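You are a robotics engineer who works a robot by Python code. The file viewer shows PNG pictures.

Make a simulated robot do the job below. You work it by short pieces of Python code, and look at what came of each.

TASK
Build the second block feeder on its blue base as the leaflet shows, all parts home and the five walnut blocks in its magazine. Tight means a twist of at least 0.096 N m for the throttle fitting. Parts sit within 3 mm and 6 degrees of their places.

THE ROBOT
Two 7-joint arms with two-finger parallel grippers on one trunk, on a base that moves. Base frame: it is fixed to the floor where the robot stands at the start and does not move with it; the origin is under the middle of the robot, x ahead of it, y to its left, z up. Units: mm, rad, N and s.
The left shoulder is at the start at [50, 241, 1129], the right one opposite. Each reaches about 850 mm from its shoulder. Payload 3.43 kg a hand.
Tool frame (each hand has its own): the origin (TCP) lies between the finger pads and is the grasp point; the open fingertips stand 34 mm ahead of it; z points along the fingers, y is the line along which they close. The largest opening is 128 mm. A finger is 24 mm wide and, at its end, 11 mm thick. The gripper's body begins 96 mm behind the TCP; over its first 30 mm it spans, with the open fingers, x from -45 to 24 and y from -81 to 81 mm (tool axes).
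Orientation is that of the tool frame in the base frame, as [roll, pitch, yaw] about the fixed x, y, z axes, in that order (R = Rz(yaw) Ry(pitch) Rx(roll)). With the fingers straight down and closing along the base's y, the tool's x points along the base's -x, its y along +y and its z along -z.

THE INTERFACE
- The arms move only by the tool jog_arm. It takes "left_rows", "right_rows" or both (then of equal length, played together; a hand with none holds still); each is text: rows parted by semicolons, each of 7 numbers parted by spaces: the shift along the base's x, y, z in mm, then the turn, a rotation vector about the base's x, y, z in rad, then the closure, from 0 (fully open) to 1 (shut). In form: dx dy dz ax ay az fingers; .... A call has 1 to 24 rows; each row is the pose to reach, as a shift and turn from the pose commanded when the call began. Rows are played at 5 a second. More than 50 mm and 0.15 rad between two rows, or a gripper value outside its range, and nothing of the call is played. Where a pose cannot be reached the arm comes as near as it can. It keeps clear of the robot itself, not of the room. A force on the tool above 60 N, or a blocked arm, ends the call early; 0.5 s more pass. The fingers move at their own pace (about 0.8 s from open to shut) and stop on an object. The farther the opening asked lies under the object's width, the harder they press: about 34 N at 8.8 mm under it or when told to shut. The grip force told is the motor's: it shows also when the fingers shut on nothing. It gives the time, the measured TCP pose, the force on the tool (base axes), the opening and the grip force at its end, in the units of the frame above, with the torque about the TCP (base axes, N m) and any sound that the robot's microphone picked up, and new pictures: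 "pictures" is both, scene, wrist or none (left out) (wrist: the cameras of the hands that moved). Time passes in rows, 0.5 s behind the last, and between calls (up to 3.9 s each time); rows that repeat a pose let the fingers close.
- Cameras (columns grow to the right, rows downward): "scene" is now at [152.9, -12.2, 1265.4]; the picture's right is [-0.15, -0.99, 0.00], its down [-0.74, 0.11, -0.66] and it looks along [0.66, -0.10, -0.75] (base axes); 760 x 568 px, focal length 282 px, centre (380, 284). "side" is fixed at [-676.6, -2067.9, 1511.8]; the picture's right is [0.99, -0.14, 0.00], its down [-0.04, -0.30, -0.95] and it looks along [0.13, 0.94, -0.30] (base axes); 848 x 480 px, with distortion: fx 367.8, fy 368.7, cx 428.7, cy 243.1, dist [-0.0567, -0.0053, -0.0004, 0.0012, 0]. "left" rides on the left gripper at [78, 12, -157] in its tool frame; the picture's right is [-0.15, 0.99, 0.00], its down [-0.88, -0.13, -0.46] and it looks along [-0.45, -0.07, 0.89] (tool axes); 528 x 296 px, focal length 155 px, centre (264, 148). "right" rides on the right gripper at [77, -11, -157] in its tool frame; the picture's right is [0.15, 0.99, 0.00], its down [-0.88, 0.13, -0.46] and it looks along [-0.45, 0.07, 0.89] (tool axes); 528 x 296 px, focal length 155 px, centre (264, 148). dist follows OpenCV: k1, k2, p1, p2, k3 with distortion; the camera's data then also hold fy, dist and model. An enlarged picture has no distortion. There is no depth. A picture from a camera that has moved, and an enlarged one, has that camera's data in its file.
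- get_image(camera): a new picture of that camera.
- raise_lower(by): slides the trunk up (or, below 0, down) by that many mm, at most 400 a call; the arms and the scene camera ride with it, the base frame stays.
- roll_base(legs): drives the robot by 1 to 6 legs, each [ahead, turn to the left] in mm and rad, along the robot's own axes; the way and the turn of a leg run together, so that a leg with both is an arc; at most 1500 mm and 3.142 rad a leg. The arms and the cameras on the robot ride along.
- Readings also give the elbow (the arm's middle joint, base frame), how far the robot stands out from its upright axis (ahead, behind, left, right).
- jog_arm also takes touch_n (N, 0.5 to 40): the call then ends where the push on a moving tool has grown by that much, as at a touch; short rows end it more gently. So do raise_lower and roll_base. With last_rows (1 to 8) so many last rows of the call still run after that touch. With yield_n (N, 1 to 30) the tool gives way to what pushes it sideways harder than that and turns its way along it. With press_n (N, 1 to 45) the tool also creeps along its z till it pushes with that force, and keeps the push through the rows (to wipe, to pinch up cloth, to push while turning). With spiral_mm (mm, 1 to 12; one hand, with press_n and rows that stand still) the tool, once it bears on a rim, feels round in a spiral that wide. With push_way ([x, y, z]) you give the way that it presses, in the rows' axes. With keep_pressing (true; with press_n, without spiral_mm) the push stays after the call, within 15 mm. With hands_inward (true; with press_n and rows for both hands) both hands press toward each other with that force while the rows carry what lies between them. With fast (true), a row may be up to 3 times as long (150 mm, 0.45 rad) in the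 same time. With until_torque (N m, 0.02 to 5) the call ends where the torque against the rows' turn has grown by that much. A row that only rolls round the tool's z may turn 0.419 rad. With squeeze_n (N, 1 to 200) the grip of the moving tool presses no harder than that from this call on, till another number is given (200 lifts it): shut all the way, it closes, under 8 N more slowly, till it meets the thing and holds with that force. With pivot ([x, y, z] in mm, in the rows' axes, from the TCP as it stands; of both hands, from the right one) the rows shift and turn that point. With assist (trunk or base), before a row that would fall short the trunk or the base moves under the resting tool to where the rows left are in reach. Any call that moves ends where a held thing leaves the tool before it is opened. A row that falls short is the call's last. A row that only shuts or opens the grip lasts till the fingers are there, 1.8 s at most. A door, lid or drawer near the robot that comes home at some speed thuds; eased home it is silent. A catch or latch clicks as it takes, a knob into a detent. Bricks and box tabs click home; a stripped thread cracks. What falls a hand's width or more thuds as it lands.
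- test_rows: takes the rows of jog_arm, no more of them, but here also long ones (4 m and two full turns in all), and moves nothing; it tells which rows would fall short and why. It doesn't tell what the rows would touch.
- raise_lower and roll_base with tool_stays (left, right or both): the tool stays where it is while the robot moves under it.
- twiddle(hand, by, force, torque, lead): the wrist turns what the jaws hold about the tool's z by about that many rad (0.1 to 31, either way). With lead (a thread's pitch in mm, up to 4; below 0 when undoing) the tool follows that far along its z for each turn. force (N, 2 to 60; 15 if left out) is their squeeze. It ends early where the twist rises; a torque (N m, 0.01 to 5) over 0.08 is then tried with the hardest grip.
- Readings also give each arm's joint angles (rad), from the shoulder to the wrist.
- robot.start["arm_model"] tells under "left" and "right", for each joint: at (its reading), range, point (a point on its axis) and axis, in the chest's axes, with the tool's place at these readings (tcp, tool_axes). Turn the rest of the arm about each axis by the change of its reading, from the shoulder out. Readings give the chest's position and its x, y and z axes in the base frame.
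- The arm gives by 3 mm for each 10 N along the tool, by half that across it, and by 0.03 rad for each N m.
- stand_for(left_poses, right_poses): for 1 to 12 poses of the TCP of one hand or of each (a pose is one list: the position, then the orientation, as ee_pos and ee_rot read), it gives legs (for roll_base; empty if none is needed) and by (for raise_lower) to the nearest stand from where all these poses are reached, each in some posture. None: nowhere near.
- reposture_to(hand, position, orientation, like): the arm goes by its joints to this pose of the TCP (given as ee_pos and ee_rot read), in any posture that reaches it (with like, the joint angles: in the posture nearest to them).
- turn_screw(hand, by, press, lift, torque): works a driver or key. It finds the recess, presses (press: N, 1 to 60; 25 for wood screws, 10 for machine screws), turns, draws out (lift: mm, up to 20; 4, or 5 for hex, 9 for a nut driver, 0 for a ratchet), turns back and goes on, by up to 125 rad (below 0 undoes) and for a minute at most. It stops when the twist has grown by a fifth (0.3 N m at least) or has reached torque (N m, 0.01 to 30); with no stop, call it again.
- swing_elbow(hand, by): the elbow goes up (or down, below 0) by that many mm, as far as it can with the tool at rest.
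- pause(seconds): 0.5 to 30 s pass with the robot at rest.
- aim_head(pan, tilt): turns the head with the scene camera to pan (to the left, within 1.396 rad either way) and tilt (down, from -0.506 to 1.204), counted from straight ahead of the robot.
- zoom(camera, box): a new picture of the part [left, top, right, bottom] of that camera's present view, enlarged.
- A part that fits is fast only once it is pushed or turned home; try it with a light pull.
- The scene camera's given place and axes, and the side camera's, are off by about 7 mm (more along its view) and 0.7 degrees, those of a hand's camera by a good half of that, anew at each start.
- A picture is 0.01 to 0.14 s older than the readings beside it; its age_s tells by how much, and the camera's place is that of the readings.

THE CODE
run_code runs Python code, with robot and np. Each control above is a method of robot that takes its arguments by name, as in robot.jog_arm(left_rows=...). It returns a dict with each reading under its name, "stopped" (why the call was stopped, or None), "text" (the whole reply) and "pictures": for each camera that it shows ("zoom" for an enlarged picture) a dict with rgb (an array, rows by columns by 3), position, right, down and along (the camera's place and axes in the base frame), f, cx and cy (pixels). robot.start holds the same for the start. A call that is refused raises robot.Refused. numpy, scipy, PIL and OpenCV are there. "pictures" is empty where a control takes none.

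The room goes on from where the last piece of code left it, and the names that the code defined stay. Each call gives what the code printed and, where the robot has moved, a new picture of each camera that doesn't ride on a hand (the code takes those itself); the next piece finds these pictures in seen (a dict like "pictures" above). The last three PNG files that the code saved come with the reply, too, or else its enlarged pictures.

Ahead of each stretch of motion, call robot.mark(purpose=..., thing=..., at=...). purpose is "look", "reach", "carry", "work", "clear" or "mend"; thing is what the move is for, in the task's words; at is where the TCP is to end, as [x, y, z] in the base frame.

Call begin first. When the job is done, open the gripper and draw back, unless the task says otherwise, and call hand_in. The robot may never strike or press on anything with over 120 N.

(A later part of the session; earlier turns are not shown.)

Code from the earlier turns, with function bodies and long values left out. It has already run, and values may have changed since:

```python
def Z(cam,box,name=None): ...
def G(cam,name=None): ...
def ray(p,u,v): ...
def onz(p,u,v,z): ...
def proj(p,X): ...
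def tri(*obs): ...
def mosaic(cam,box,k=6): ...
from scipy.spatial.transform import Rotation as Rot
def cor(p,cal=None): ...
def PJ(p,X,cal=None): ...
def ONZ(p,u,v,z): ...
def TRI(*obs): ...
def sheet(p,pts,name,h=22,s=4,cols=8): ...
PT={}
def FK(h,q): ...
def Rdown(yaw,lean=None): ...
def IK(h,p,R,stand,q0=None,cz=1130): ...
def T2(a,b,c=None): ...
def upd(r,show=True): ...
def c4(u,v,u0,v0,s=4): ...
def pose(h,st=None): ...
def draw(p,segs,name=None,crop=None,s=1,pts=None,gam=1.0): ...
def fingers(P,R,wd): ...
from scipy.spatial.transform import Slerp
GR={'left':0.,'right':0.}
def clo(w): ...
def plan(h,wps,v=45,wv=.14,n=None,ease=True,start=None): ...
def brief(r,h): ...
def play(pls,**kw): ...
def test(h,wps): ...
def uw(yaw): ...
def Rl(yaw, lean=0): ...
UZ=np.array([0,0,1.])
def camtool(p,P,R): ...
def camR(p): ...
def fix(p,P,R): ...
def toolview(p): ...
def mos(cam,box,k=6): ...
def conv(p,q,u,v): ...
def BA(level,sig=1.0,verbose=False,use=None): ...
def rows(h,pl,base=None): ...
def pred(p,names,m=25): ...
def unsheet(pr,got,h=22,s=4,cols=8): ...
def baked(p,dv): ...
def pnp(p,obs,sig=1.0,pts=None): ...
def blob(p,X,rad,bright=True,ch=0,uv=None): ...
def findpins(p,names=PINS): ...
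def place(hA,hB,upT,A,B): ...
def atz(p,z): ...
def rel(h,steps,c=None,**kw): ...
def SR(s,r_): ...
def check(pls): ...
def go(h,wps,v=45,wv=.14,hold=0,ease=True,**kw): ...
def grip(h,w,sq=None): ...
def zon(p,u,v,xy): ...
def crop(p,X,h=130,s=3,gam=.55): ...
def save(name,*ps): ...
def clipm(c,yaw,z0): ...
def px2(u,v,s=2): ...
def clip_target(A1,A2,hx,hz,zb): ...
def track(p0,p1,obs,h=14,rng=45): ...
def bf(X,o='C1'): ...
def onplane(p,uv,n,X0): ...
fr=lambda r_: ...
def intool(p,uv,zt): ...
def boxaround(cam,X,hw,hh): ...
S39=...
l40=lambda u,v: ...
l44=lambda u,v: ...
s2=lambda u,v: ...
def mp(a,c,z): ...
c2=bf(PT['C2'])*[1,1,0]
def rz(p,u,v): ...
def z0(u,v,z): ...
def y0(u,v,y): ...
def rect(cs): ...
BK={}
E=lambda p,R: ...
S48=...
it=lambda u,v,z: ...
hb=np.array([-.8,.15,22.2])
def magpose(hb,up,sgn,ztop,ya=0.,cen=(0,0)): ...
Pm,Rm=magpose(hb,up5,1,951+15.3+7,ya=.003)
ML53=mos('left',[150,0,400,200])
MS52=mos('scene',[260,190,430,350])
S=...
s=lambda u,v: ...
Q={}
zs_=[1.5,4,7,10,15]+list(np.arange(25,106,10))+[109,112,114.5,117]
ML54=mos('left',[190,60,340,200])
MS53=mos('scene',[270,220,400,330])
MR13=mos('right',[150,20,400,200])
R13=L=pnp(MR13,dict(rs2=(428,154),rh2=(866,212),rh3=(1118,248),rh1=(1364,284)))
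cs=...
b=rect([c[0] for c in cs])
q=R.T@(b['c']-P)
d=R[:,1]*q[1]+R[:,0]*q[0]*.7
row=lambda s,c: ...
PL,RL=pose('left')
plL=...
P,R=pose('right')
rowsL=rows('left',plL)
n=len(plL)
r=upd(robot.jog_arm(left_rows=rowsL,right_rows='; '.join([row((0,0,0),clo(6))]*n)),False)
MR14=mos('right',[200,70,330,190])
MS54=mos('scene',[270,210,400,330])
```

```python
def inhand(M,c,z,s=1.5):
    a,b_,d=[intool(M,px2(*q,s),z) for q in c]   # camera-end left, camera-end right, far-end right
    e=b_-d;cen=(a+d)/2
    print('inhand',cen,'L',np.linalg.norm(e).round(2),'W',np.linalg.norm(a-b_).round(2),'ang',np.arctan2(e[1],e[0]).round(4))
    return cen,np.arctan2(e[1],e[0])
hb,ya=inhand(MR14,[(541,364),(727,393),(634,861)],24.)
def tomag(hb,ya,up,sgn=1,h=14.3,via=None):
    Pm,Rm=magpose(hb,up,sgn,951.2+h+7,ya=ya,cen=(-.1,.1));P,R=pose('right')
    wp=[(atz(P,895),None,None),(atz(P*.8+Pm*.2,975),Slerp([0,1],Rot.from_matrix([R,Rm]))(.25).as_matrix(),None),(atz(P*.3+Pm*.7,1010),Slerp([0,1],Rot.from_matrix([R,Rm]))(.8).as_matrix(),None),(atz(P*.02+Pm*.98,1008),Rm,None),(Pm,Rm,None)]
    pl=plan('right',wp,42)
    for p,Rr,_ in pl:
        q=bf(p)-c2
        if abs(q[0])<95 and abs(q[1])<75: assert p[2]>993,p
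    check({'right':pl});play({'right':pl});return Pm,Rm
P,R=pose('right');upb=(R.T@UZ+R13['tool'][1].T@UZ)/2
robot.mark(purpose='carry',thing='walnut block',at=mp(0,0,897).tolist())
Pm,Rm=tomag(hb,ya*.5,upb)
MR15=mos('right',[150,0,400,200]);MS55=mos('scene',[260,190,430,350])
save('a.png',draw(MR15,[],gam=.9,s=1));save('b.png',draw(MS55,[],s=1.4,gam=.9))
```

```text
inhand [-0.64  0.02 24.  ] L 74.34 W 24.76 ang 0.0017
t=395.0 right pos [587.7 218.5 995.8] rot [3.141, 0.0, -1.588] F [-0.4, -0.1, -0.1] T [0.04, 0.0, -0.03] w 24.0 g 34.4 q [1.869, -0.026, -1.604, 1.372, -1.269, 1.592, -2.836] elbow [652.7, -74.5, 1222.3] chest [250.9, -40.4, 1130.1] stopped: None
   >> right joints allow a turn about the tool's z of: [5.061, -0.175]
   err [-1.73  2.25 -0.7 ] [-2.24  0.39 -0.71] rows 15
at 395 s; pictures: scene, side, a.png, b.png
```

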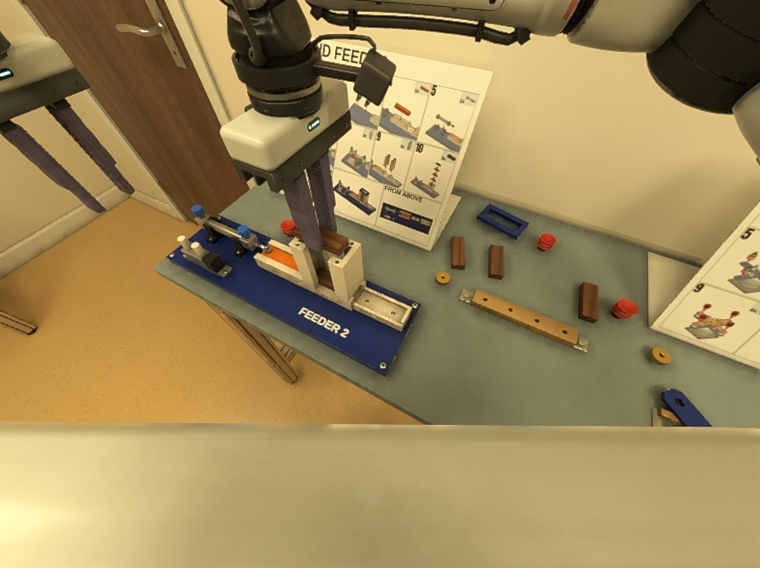

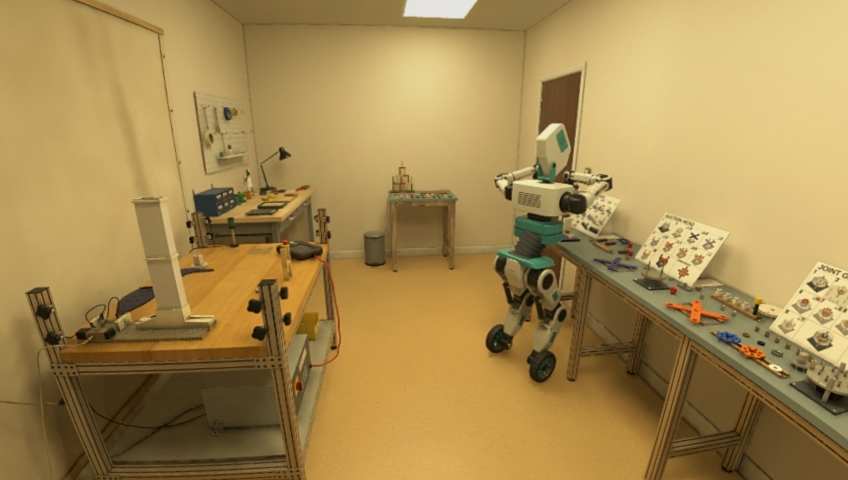

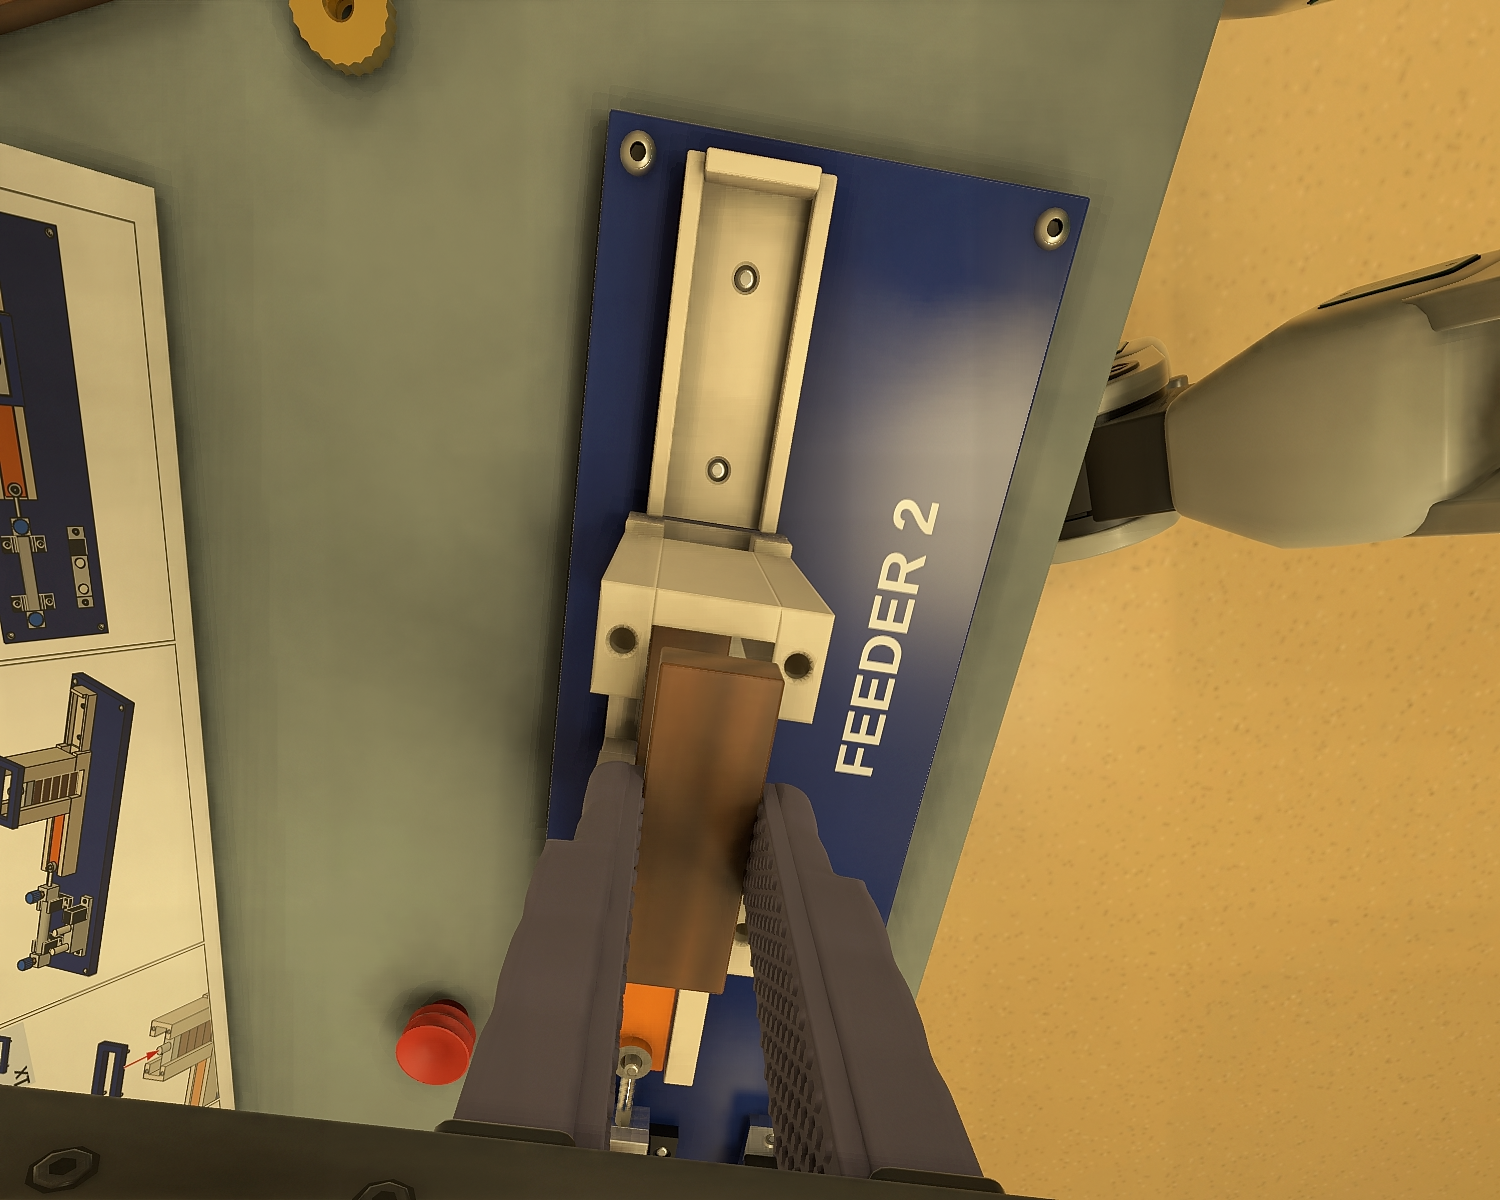

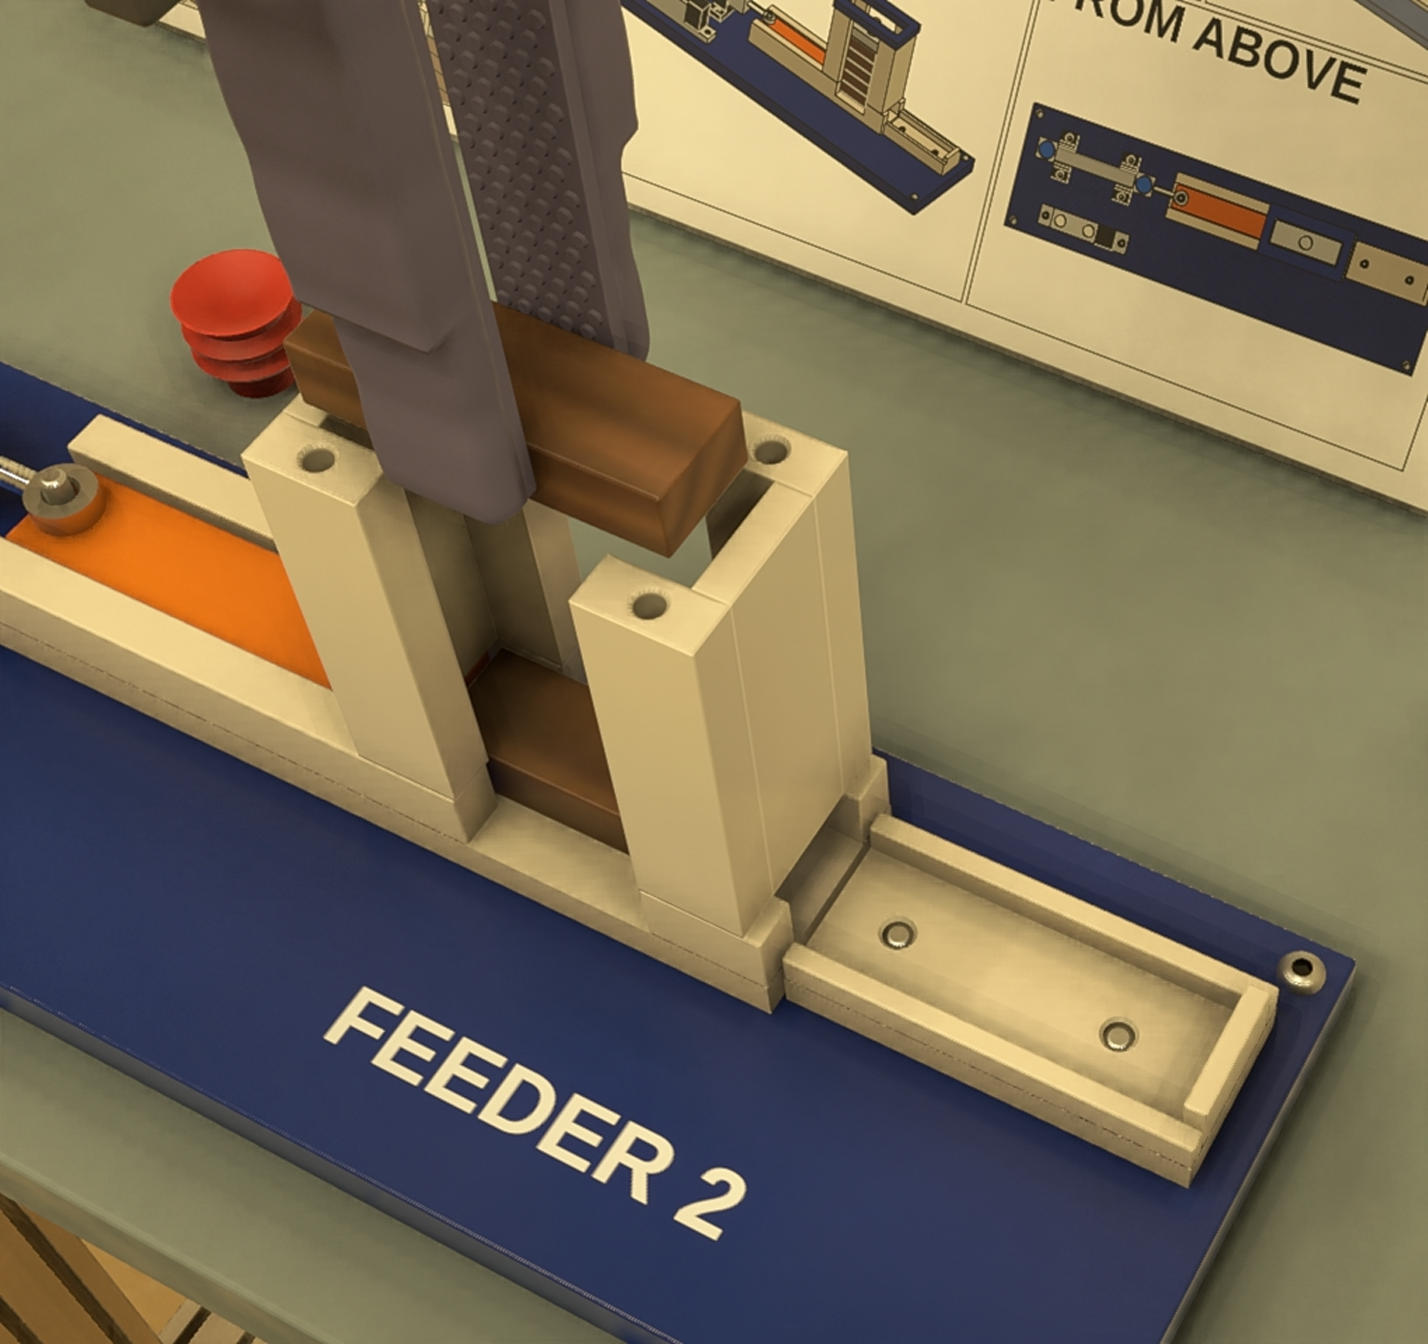

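```python
OBR=dict(T2=(746,278),T1=(718,469),SBR=(638,151),SFR=(1055,227),HRF=(622,638),HRN=(798,665),pp=(632,1063))
OBS={k:px2(*v,1.4) for k,v in dict(T1=(898,934),T2=(1118,1035),SBR=(1302,967),HLN=(317,459),HRN=(649,605),HRF=(771,450),pp=(55,480)).items()}
def measure(MR,MS,hc,sc,hb,first=False):
    """hc: hand px of block top corners (camera-end far, camera-end near, other-end near); sc: the same in the 1.4x scene picture"""
    L=pnp(MR,OBR if first else track(MR15,MR,OBR));S=pnp(MS,OBS if first else track(MS55,MS,OBS))
    X=[TRI((L,*a),(S,*px2(*b,1.4))) for a,b in zip(hc,sc)]
    for x,e in X: print(bf(x)-c2,e)
    cen=bf((X[0][0]+X[2][0])/2)-c2;P,R=L['tool'];ch=bf(P+R@hb)-c2
    sl=(bf(X[2][0])-bf(X[1][0]));print('centre',cen,'by hand',ch,'slope',sl[1]/sl[0],'turn',Rot.from_matrix(Rm@R.T).as_rotvec()*1000)
    return cen,ch
cen,ch=measure(MR15,MS55,[(660,663),(784,682),(723,994)],[(740,399),(659,502),(283,342)],hb,True)
```

```text
pnp right dv [ 0.33  0.98 -2.44] [-0.85 -0.92 -0.91] res {'T2': [-0.5, 0.2], 'T1': [-0.6, -0.7], 'SBR': [0.8, -0.5], 'SFR': [-0.7, -0.4], 'HRF': [1.8, 0.5], 'HRN': [-0.3, -0.3], 'pp': [-0.4, 2.8]}
pnp scene dv [ 0.42  0.66 -0.88] [0.54 0.33 0.78] res {'T1': [0.6, 0.7], 'T2': [0.4, 1.0], 'SBR': [0.0, -1.6], 'HLN': [-0.1, -0.2], 'HRN': [-0.3, 0.2], 'HRF': [-0.2, 1.2], 'pp': [-0.2, -2.0]}
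[-35.59  10.93 972.48] [0.1, 0.1]
[-35.59 -14.08 972.21] [0.3, 0.3]
[ 38.97 -14.13 973.02] [0.5, 0.5]
centre [  1.69  -1.6  972.75] by hand [  1.09  -1.52 974.86] slope -0.0005962306161146355 turn [ 2.79  0.41 -0.32]
at 395 s; pictures: none, as the robot has not moved
```

```python
def lower(dx,dy,D,touch=6):
    zs_=[1.5,4,7,10,15]+list(np.linspace(15,D-6,max(2,int(np.ceil((D-21)/11))+1))[1:])+[D-2.5,D+.5,D+3,D+5.5]
    z0=pose('right')[0][2]
    r=rel('right',[(dx,dy,-z) for z in zs_],touch_n=touch);print('went',z0-pose('right')[0][2],'expected',D);return r
r=lower(1.6,-1.65,99)
MS56=mos('scene',[270,220,400,330]);save('b.png',draw(MS56,[],s=1.4,gam=.9))
```

```text
t=396.5 right pos [590.6 214.8 991.2] rot [3.142, 0.002, -1.589] F [0.5, -0.2, 0.2] T [-0.04, 0.01, 0.01] w 24.0 g 34.4 q [1.871, -0.012, -1.627, 1.391, -1.265, 1.566, -2.836] elbow [658.3, -79.9, 1223.4] chest [251.4, -39.8, 1131.1] stopped: stopped in row 5 (right hand): the force on the tool changed by as much as was asked; the commanded pose now lies on the row's line, as far along as the tool got
   >> right joints allow a turn about the tool's z of: [5.236, -0.175] | stopped in row 5 (right hand): the force on the tool changed by as much as was asked; the commanded pose now lies on the row's line, as far along as the tool got
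went 4.599999999999909 expected 99
at 396 s; pictures: scene, side, b.png
```

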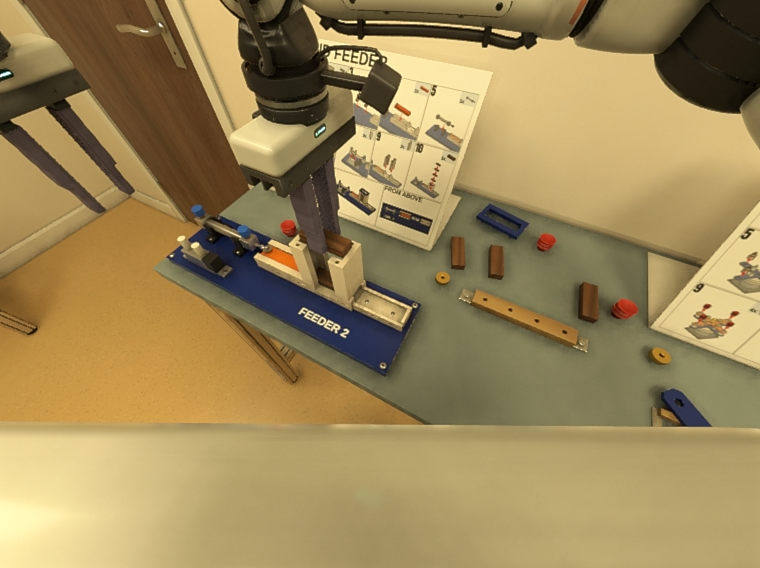

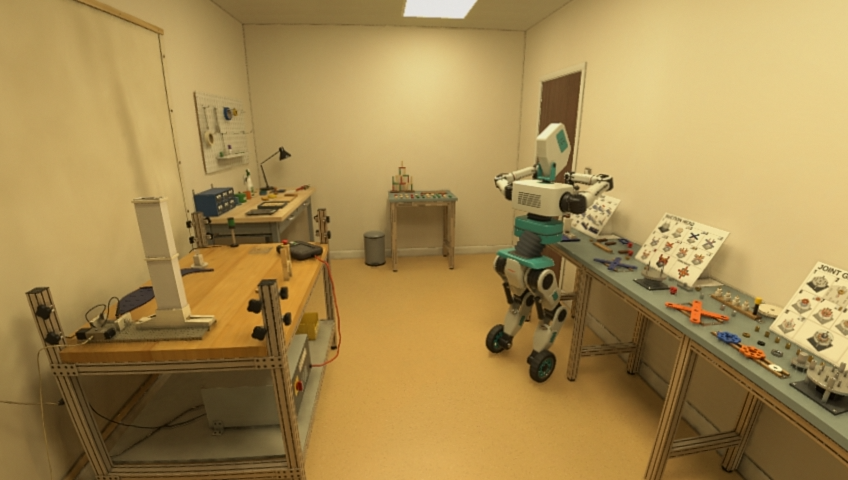

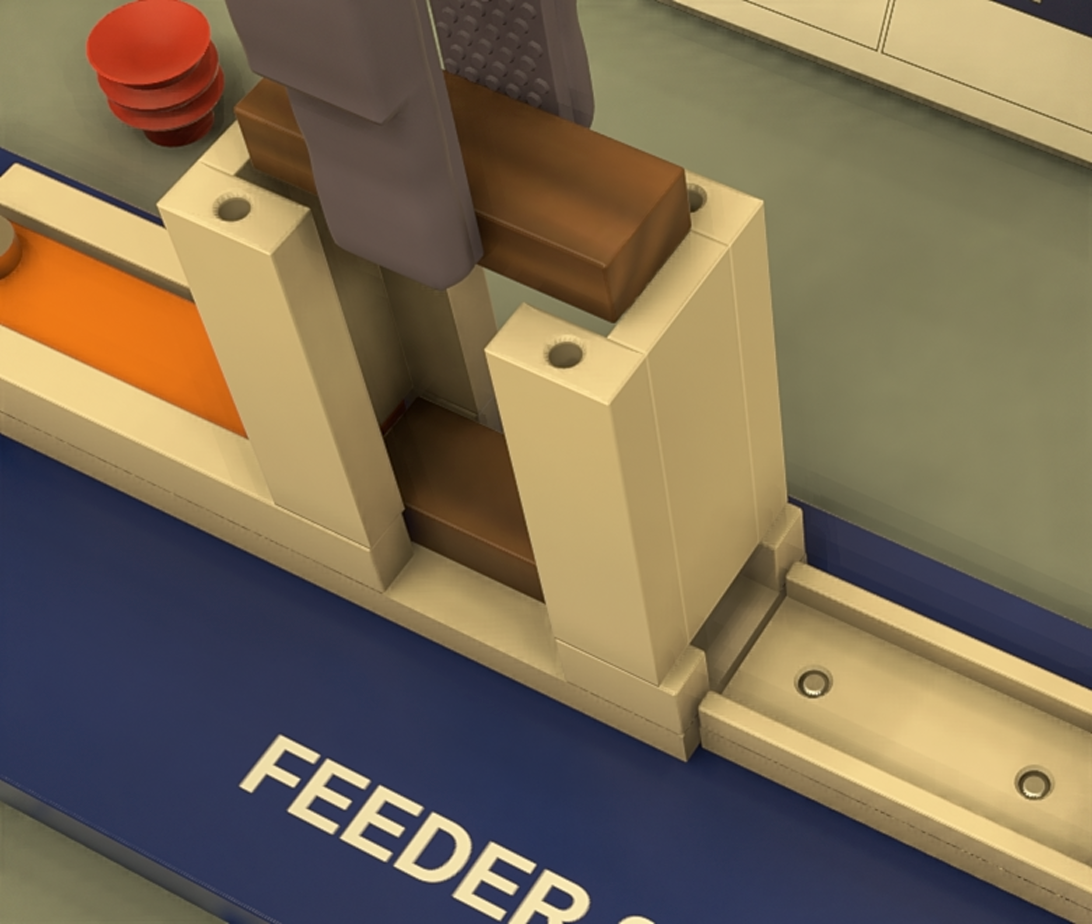

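```python
MR16=mos('right',[150,0,400,200]);MS57=mos('scene',[260,190,430,350])
f=lambda q:(q[0]+84,q[1]+252)
cen,ch=measure(MR16,MS57,[(660,663),(784,682),(723,994)],[f((685,169)),f((607,266)),f((235,109))],hb)
save('a.png',draw(MR16,[],crop=[450,450,1000,1100],gam=.8,s=1.6))
```

```text
pnp right dv [ 0.01  0.76 -1.38] [-1.35 -1.1  -0.67] res {'T2': [-0.3, 0.1], 'T1': [-0.5, -0.7], 'SBR': [0.8, -0.4], 'SFR': [-0.8, -0.1], 'HRF': [1.6, 0.5], 'HRN': [-0.5, -0.5], 'pp': [-0.4, 3.1]}
pnp scene dv [ 0.55  0.55 -1.  ] [0.45 0.3  0.83] res {'T1': [0.6, 0.9], 'T2': [0.2, 1.2], 'SBR': [-0.1, -1.5], 'HLN': [0.1, 0.1], 'HRN': [-0.3, 0.5], 'pp': [-0.2, -1.8]}
[-38.4   14.34 965.87] [0.2, 0.2]
[-38.64 -10.56 966.82] [0.4, 0.4]
[ 35.95 -10.59 967.28] [0.6, 0.6]
centre [ -1.22   1.88 966.57] by hand [ -1.67   1.9  968.73] slope -0.000402034075501124 turn [-0.69  2.61  1.45]
at 396 s; pictures: a.png
```

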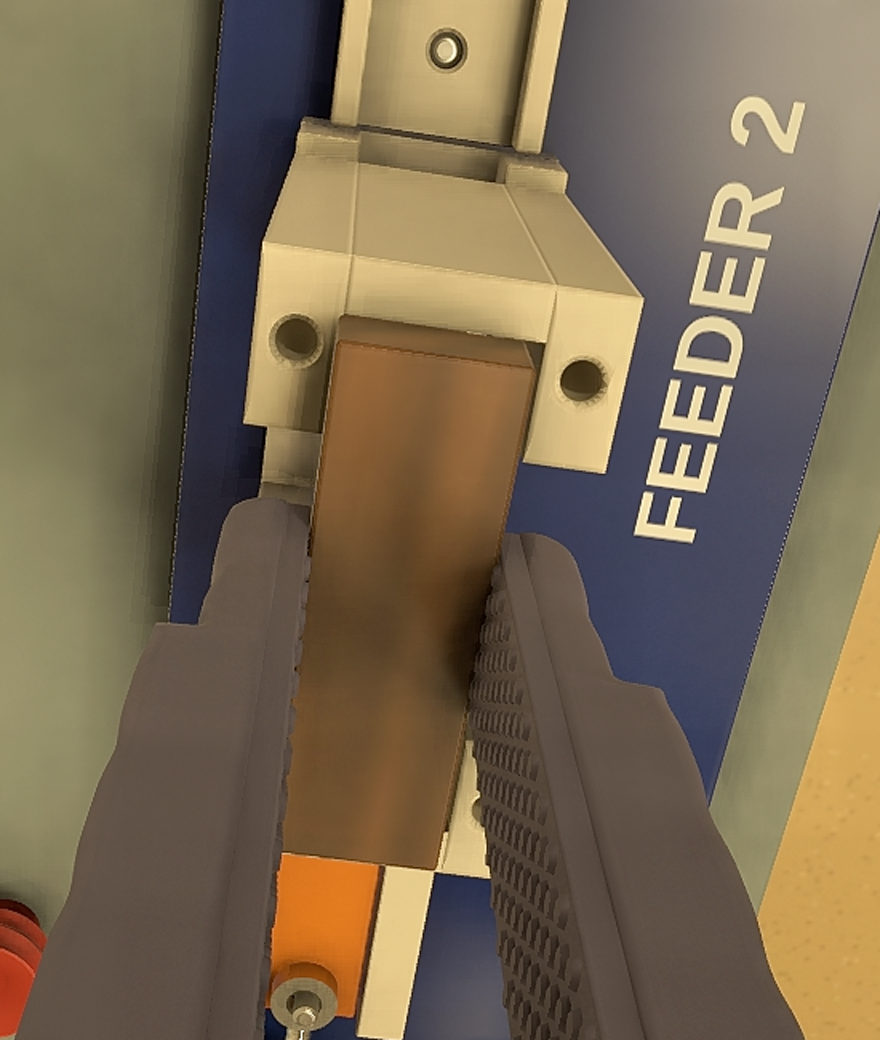

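```python
robot.mark(purpose='mend',thing='walnut block',at=mp(0,0,897).tolist())
rel('right',[(-1.7,1.2,1.)])
MR17=mos('right',[150,0,400,200])
L=pnp(MR17,track(MR15,MR17,OBR));P,R=L['tool'];print(bf(P+R@hb)-c2+[.5,0,-2.1])
save('a.png',draw(MR17,[],crop=[450,450,1000,1100],gam=.8,s=1.6))
```

```text
t=396.9 right pos [589.  216.1 990.7] rot [3.142, 0.002, -1.589] F [-1.0, -0.1, 0.1] T [0.04, 0.02, -0.01] w 24.0 g 33.9 q [1.873, -0.017, -1.625, 1.388, -1.265, 1.567, -2.833] elbow [658.3, -75.2, 1217.5] chest [251.4, -39.7, 1131.1] stopped: None
   >> right joints allow a turn about the tool's z of: [5.236, -0.175]
pnp right dv [ 0.14  1.49 -1.73] [-1.86 -1.16 -1.13] res {'T2': [-0.5, 0.3], 'T1': [-0.7, -0.5], 'SBR': [0.6, -0.4], 'SFR': [-0.6, -0.3], 'HRF': [1.7, 0.4], 'HRN': [-0.2, -0.5], 'pp': [-0.4, 3.7]}
[  0.31  -0.   967.09]
at 397 s; pictures: scene, side, a.png
```

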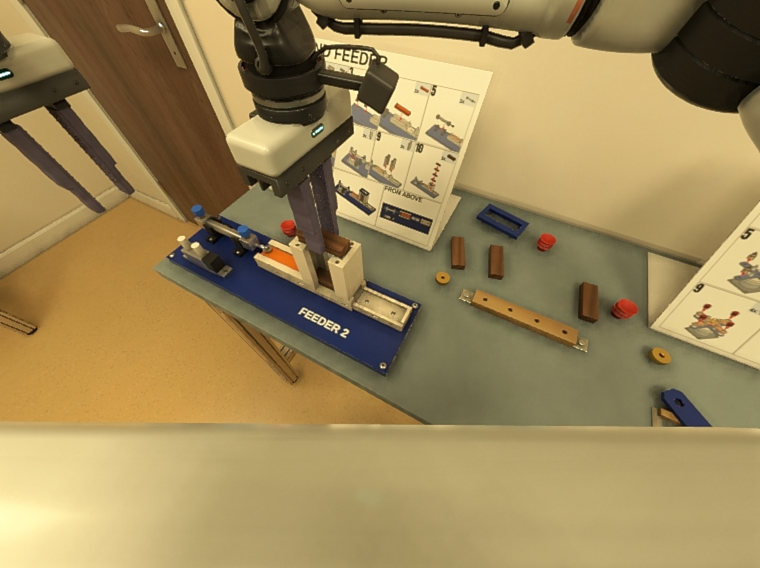

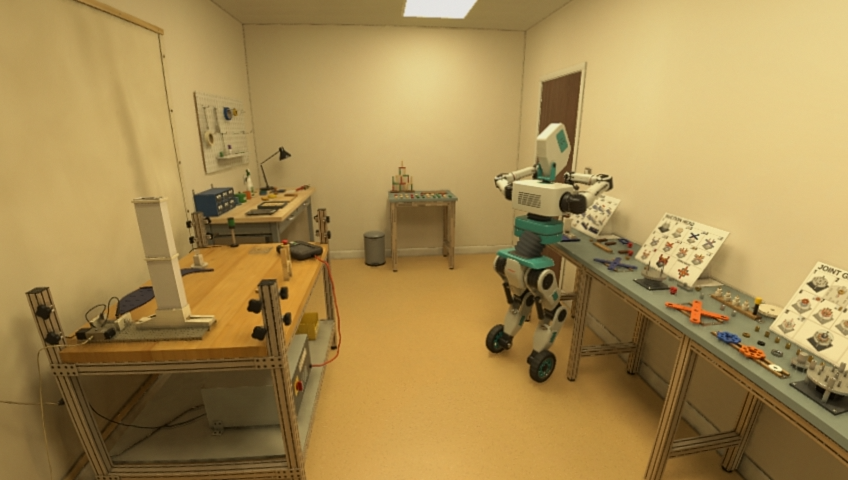

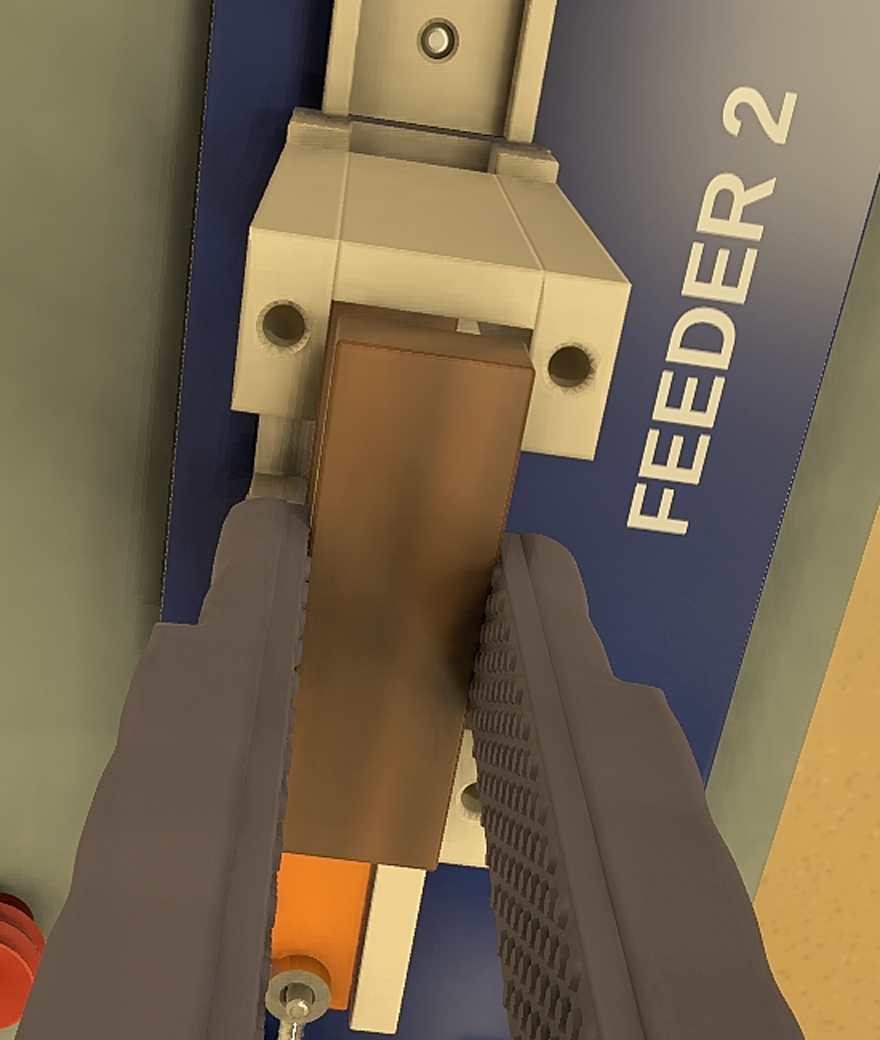

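```python
robot.mark(purpose='carry',thing='walnut block',at=mp(0,0,897).tolist())
r=lower(0,-.2,93.3)
MS58=mos('scene',[270,220,400,330]);save('b.png',draw(MS58,[],s=1.4,gam=.9))
```

```text
t=402.2 right pos [589.1 214.6 898. ] rot [3.142, 0.002, -1.589] F [-0.5, 0.0, 0.4] T [0.03, 0.0, -0.02] w 24.0 g 33.9 q [1.724, -0.017, -1.735, 1.445, -1.396, 1.424, -2.794] elbow [665.2, -72.7, 1175.8] chest [251.4, -39.9, 1131.1] stopped: stopped in row 16 (right hand): the force on the tool changed by as much as was asked; the commanded pose now lies on the row's line, as far along as the tool got
   >> right joints allow a turn about the tool's z of: [6.109, -0.175] | stopped in row 16 (right hand): the force on the tool changed by as much as was asked; the commanded pose now lies on the row's line, as far along as the tool got
went 92.70000000000005 expected 93.3
at 402 s; pictures: scene, side, b.png
```

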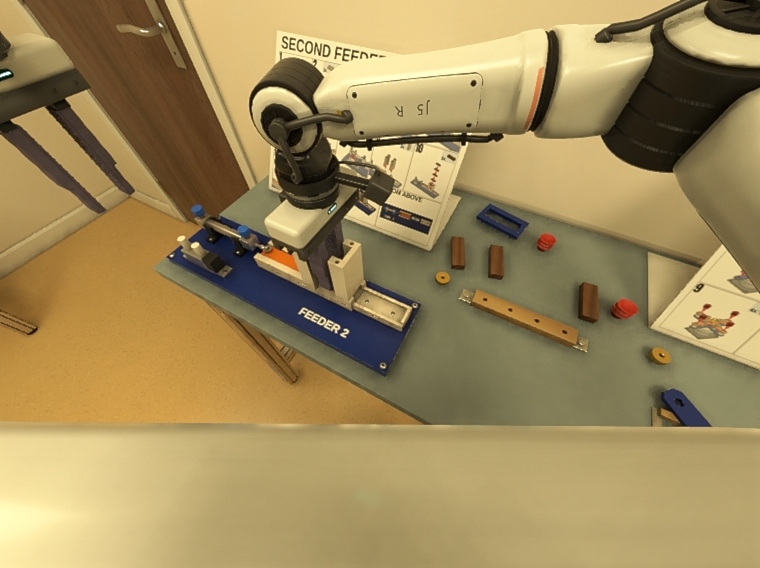

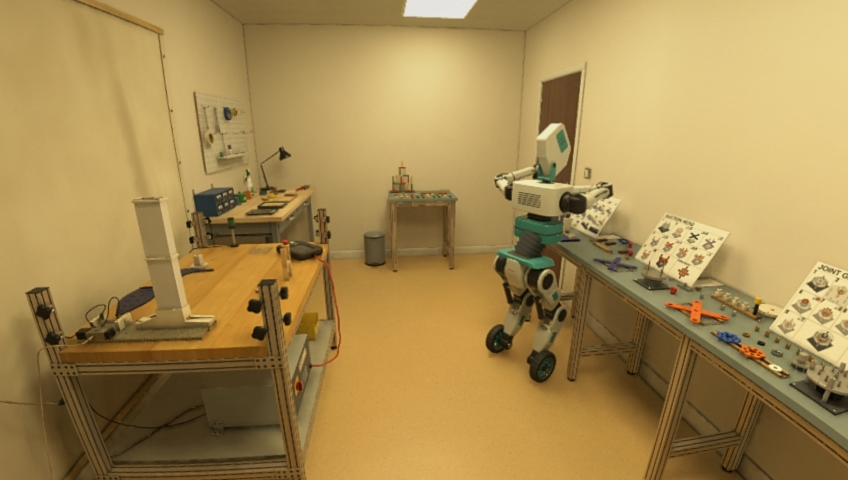

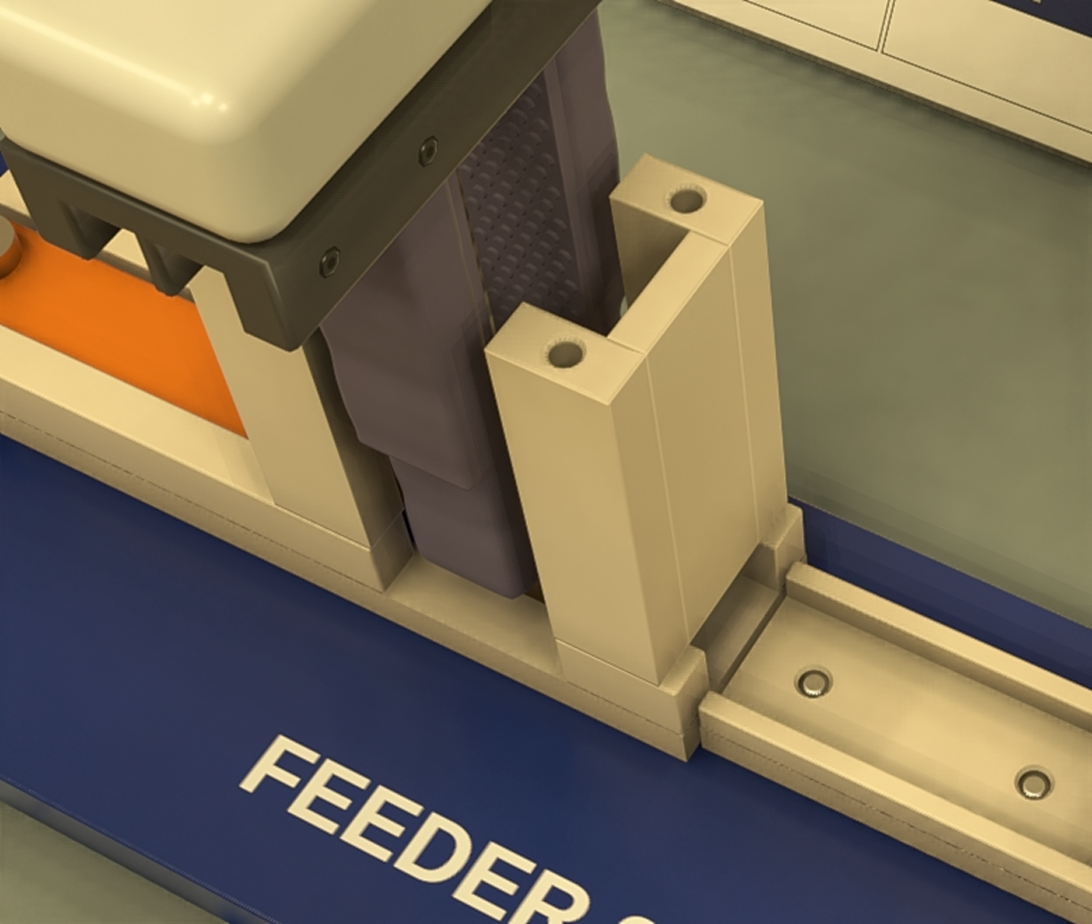

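```python
def toblock(n,w=40,z=858.):
    robot.mark(purpose='clear',thing='walnut block',at=mp(0,0,1000).tolist())
    rel('right',[(0,0,0)],c=clo(36))
    b=BK[n];Pg=atz(b['c'],z);Rb=Rl(b['ang']);P,R=pose('right');sl=Slerp([0,1],Rot.from_matrix([R,Rb]))
    u=(Pg-P)*[1,1,0];u/=np.linalg.norm(u)
    wp=[(atz(P,max(P[2]+8,950)),None,None),(atz(P,992),None,None),(atz(P+u*25,1006),None,None),(atz(P*.5+Pg*.5,990),sl(.5).as_matrix(),clo(w)),(atz(P*.02+Pg*.98,935),Rb,clo(w)),(atz(Pg,900),Rb,None),(Pg,Rb,None)]
    pl=plan('right',wp,38)
    for p,_,c in pl:
        q=bf(p)-c2
        if abs(q[0])<75 and abs(q[1])<65 and np.linalg.norm(q[:2])>4: assert p[2]>991,p
    check({'right':pl})
    robot.mark(purpose='reach',thing='walnut block',at=Pg.tolist())
    play({'right':pl})
toblock('b4',36)
MR18=mos('right',[150,20,400,200]);save('a.png',draw(MR18,[],gam=.8,s=1))
MS59=mos('scene',[270,210,400,330]);save('b.png',draw(MS59,[],s=1.3,gam=.9))
```

```text
t=402.9 right pos [589.1 214.6 897.9] rot [3.142, 0.002, -1.589] F [-1.1, -0.3, 0.7] T [0.04, 0.01, 0.01] w 36.0 g 0.1 q [1.724, -0.017, -1.735, 1.445, -1.396, 1.424, -2.794] elbow [668.1, -76.5, 1175.9] chest [251.4, -39.8, 1131.1] stopped: None
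   >> right joints allow a turn about the tool's z of: [6.109, -0.175]
t=407.0 right pos [ 772.3 -193.2  856.8] rot [3.139, -0.001, -3.08] F [-0.5, 0.2, 0.3] T [0.0, 0.0, 0.03] w 36.0 g 0.1 q [1.717, 1.3, -1.88, 1.953, -1.593, 1.4, -2.091] elbow [626.2, -451.3, 1144.6] chest [250.0, -39.4, 1135.4] stopped: None
   >> right joints allow a turn about the tool's z of: [5.061, -0.873]
   err [-1.19  1.19 -1.2 ] [2.53 1.16 1.16] rows 18
at 407 s; pictures: scene, side, a.png, b.png
```

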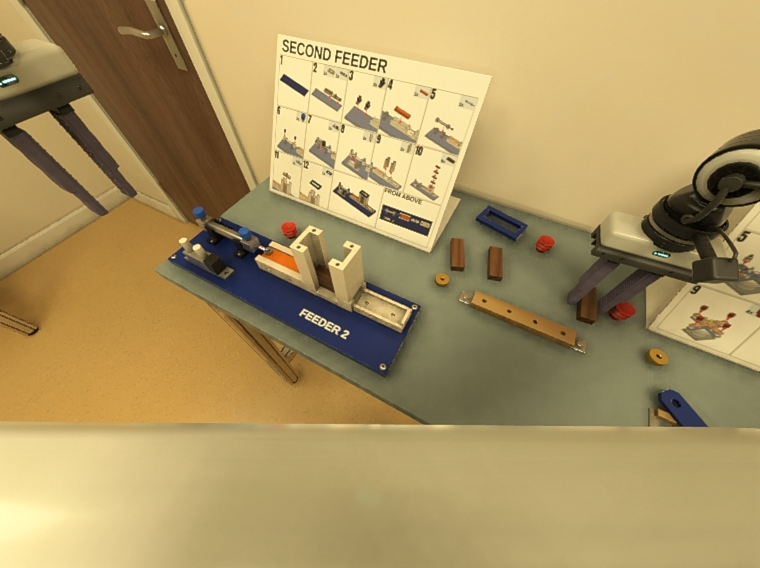

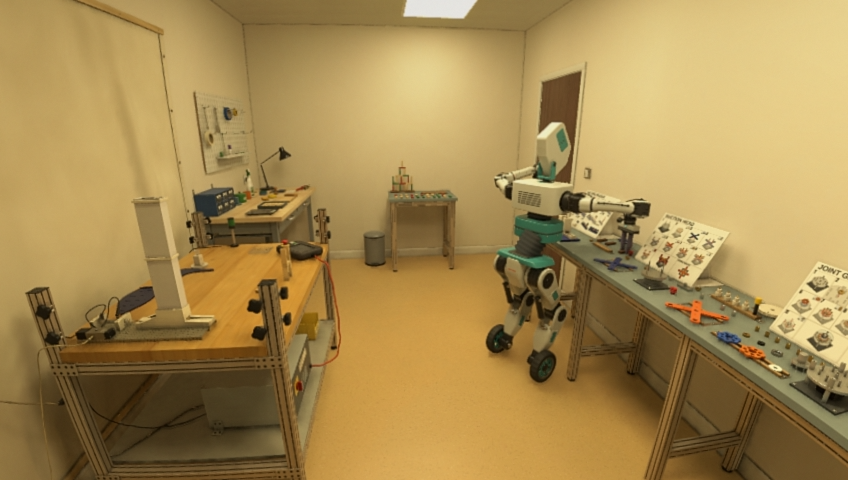

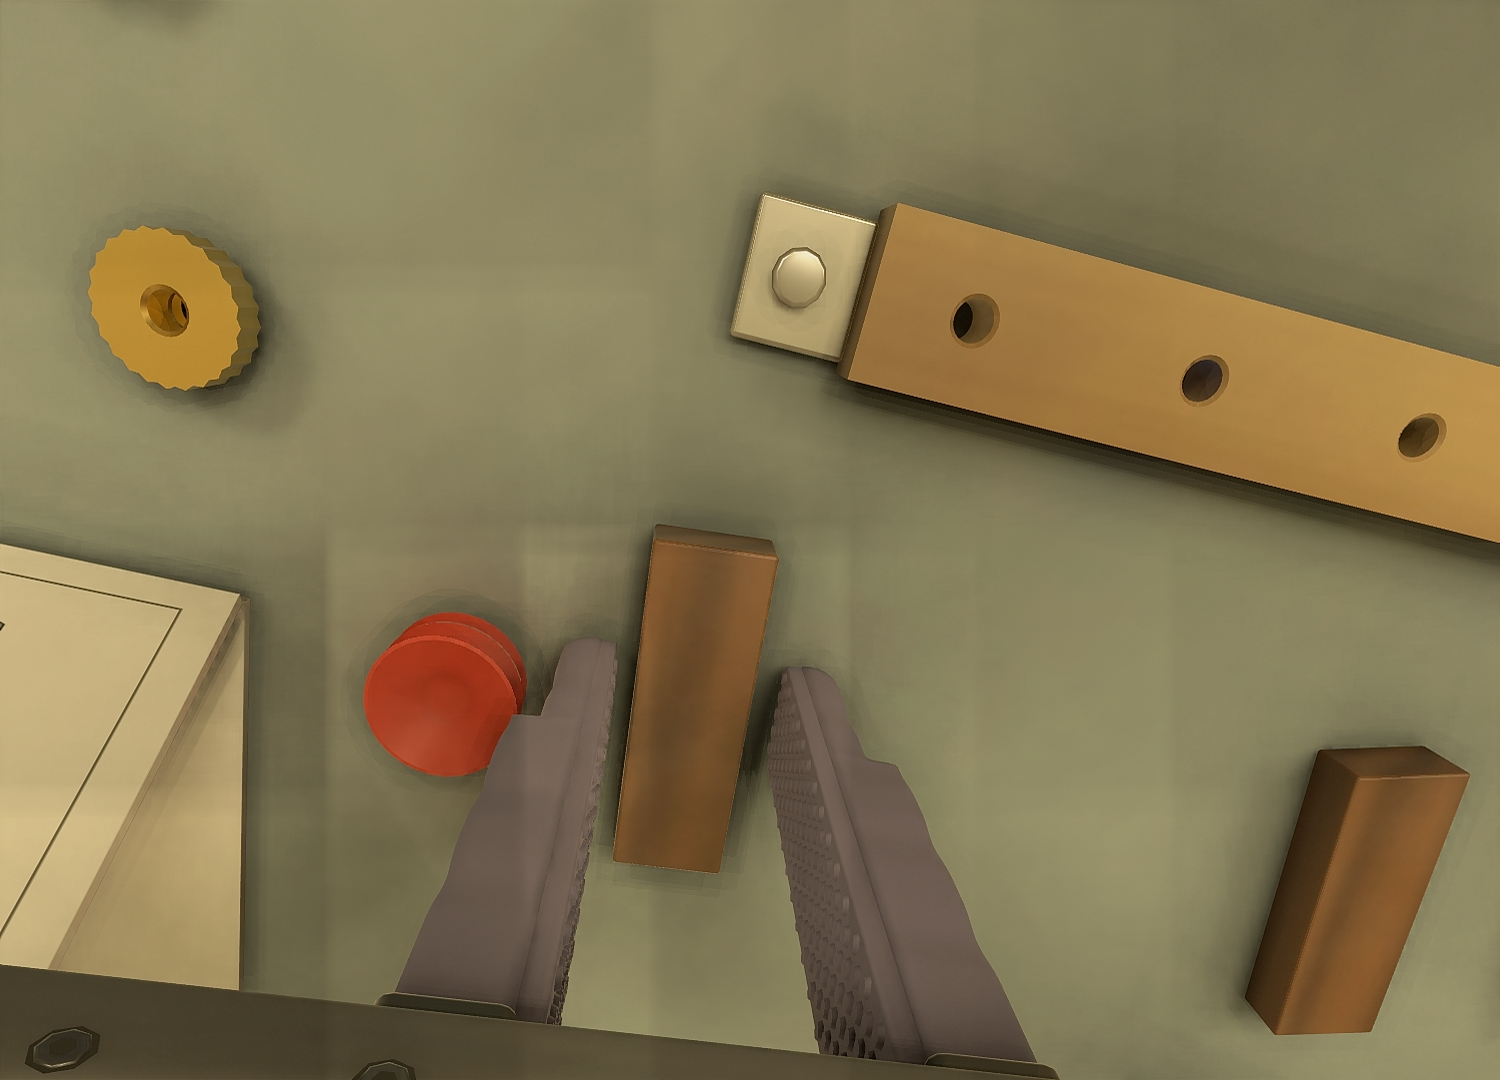

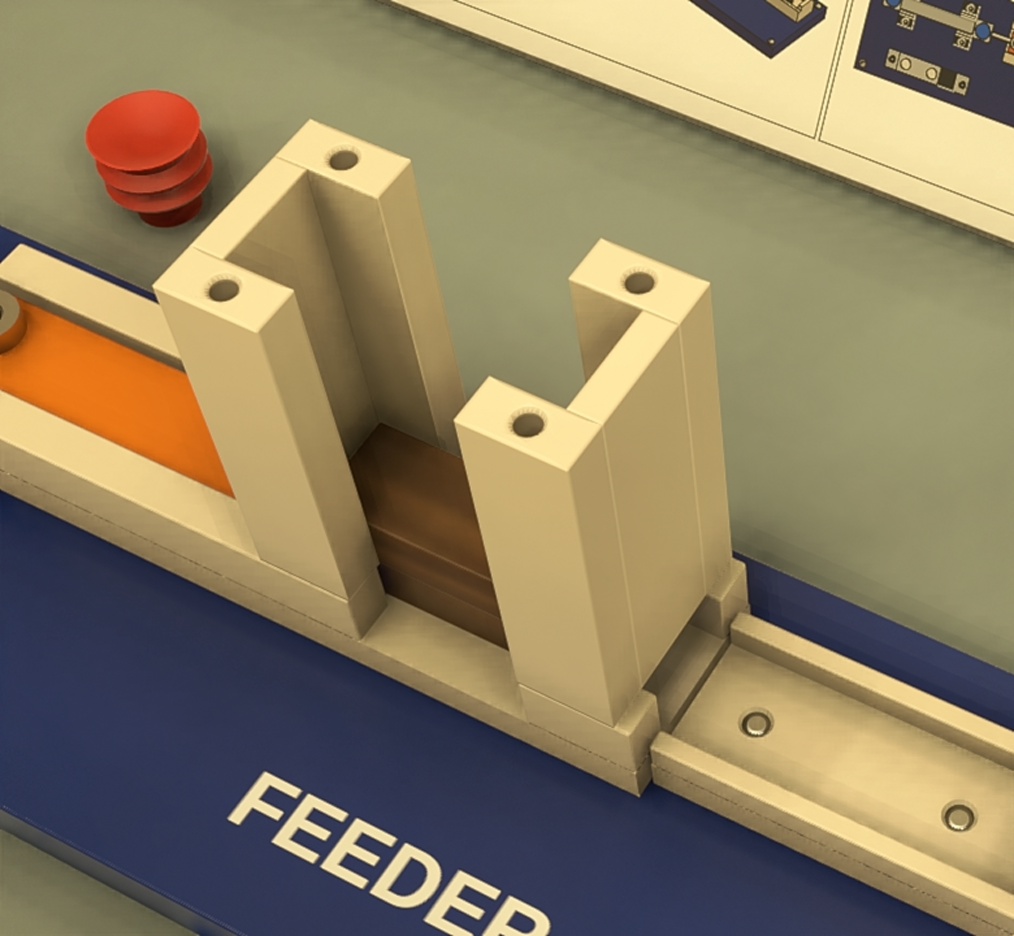

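```python
L=pnp(MR18,dict(rs2=(799,277),rh2=(1205,378),rh3=(1422,436)))
P,R=L['tool'];zt=P[2]-834.8;print(P,zt);upb=R.T@UZ
hb,ya=inhand(MR18,[(652,539),(778,556),(719,873)],zt,1);hb[1]=0
grip('right',6)
robot.mark(purpose='carry',thing='walnut block',at=mp(0,0,910).tolist())
Pm,Rm=tomag(hb,0,upb)
MR19=mos('right',[150,0,400,200]);MS60=mos('scene',[260,190,430,350])
save('a.png',draw(MR19,[],crop=[450,450,1000,1100],gam=.8,s=1.6));save('b.png',draw(MS60,[],s=1.4,gam=.9,crop=[0,0,800,600]))
```

```text
pnp right dv [-0.25  1.88 -0.35] [-0.52  0.17 -0.03] res {'rs2': [-0.4, 0.2], 'rh2': [0.3, 0.0], 'rh3': [0.1, 0.0]}
[ 773.85 -193.3   858.1 ] 23.300268912197225
inhand [-0.05 -1.32 23.3 ] L 74.89 W 24.9 ang -0.0069
t=407.7 right pos [ 773.6 -193.5  857.7] rot [3.139, -0.001, -3.08] F [0.0, 0.6, -0.5] T [-0.03, 0.02, 0.0] w 24.1 g 34.0 q [1.717, 1.297, -1.88, 1.951, -1.593, 1.4, -2.091] elbow [626.2, -451.3, 1144.6] chest [250.0, -39.3, 1135.4] stopped: None
   >> right joints allow a turn about the tool's z of: [5.061, -0.873]
t=411.2 right pos [587.5 218.4 997.5] rot [-3.141, -0.002, -1.584] F [-0.9, 0.5, 0.1] T [-0.01, 0.02, 0.0] w 24.1 g 33.5 q [1.843, -0.026, -1.583, 1.372, -1.3, 1.607, -2.833] elbow [656.5, -72.0, 1219.3] chest [250.0, -39.2, 1135.0] stopped: None
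   >> right joints allow a turn about the tool's z of: [5.585, -0.175]
   err [-1.97  1.46  1.7 ] [ 0.28 -3.15  4.15] rows 15
at 411 s; pictures: scene, side, a.png, b.png
```

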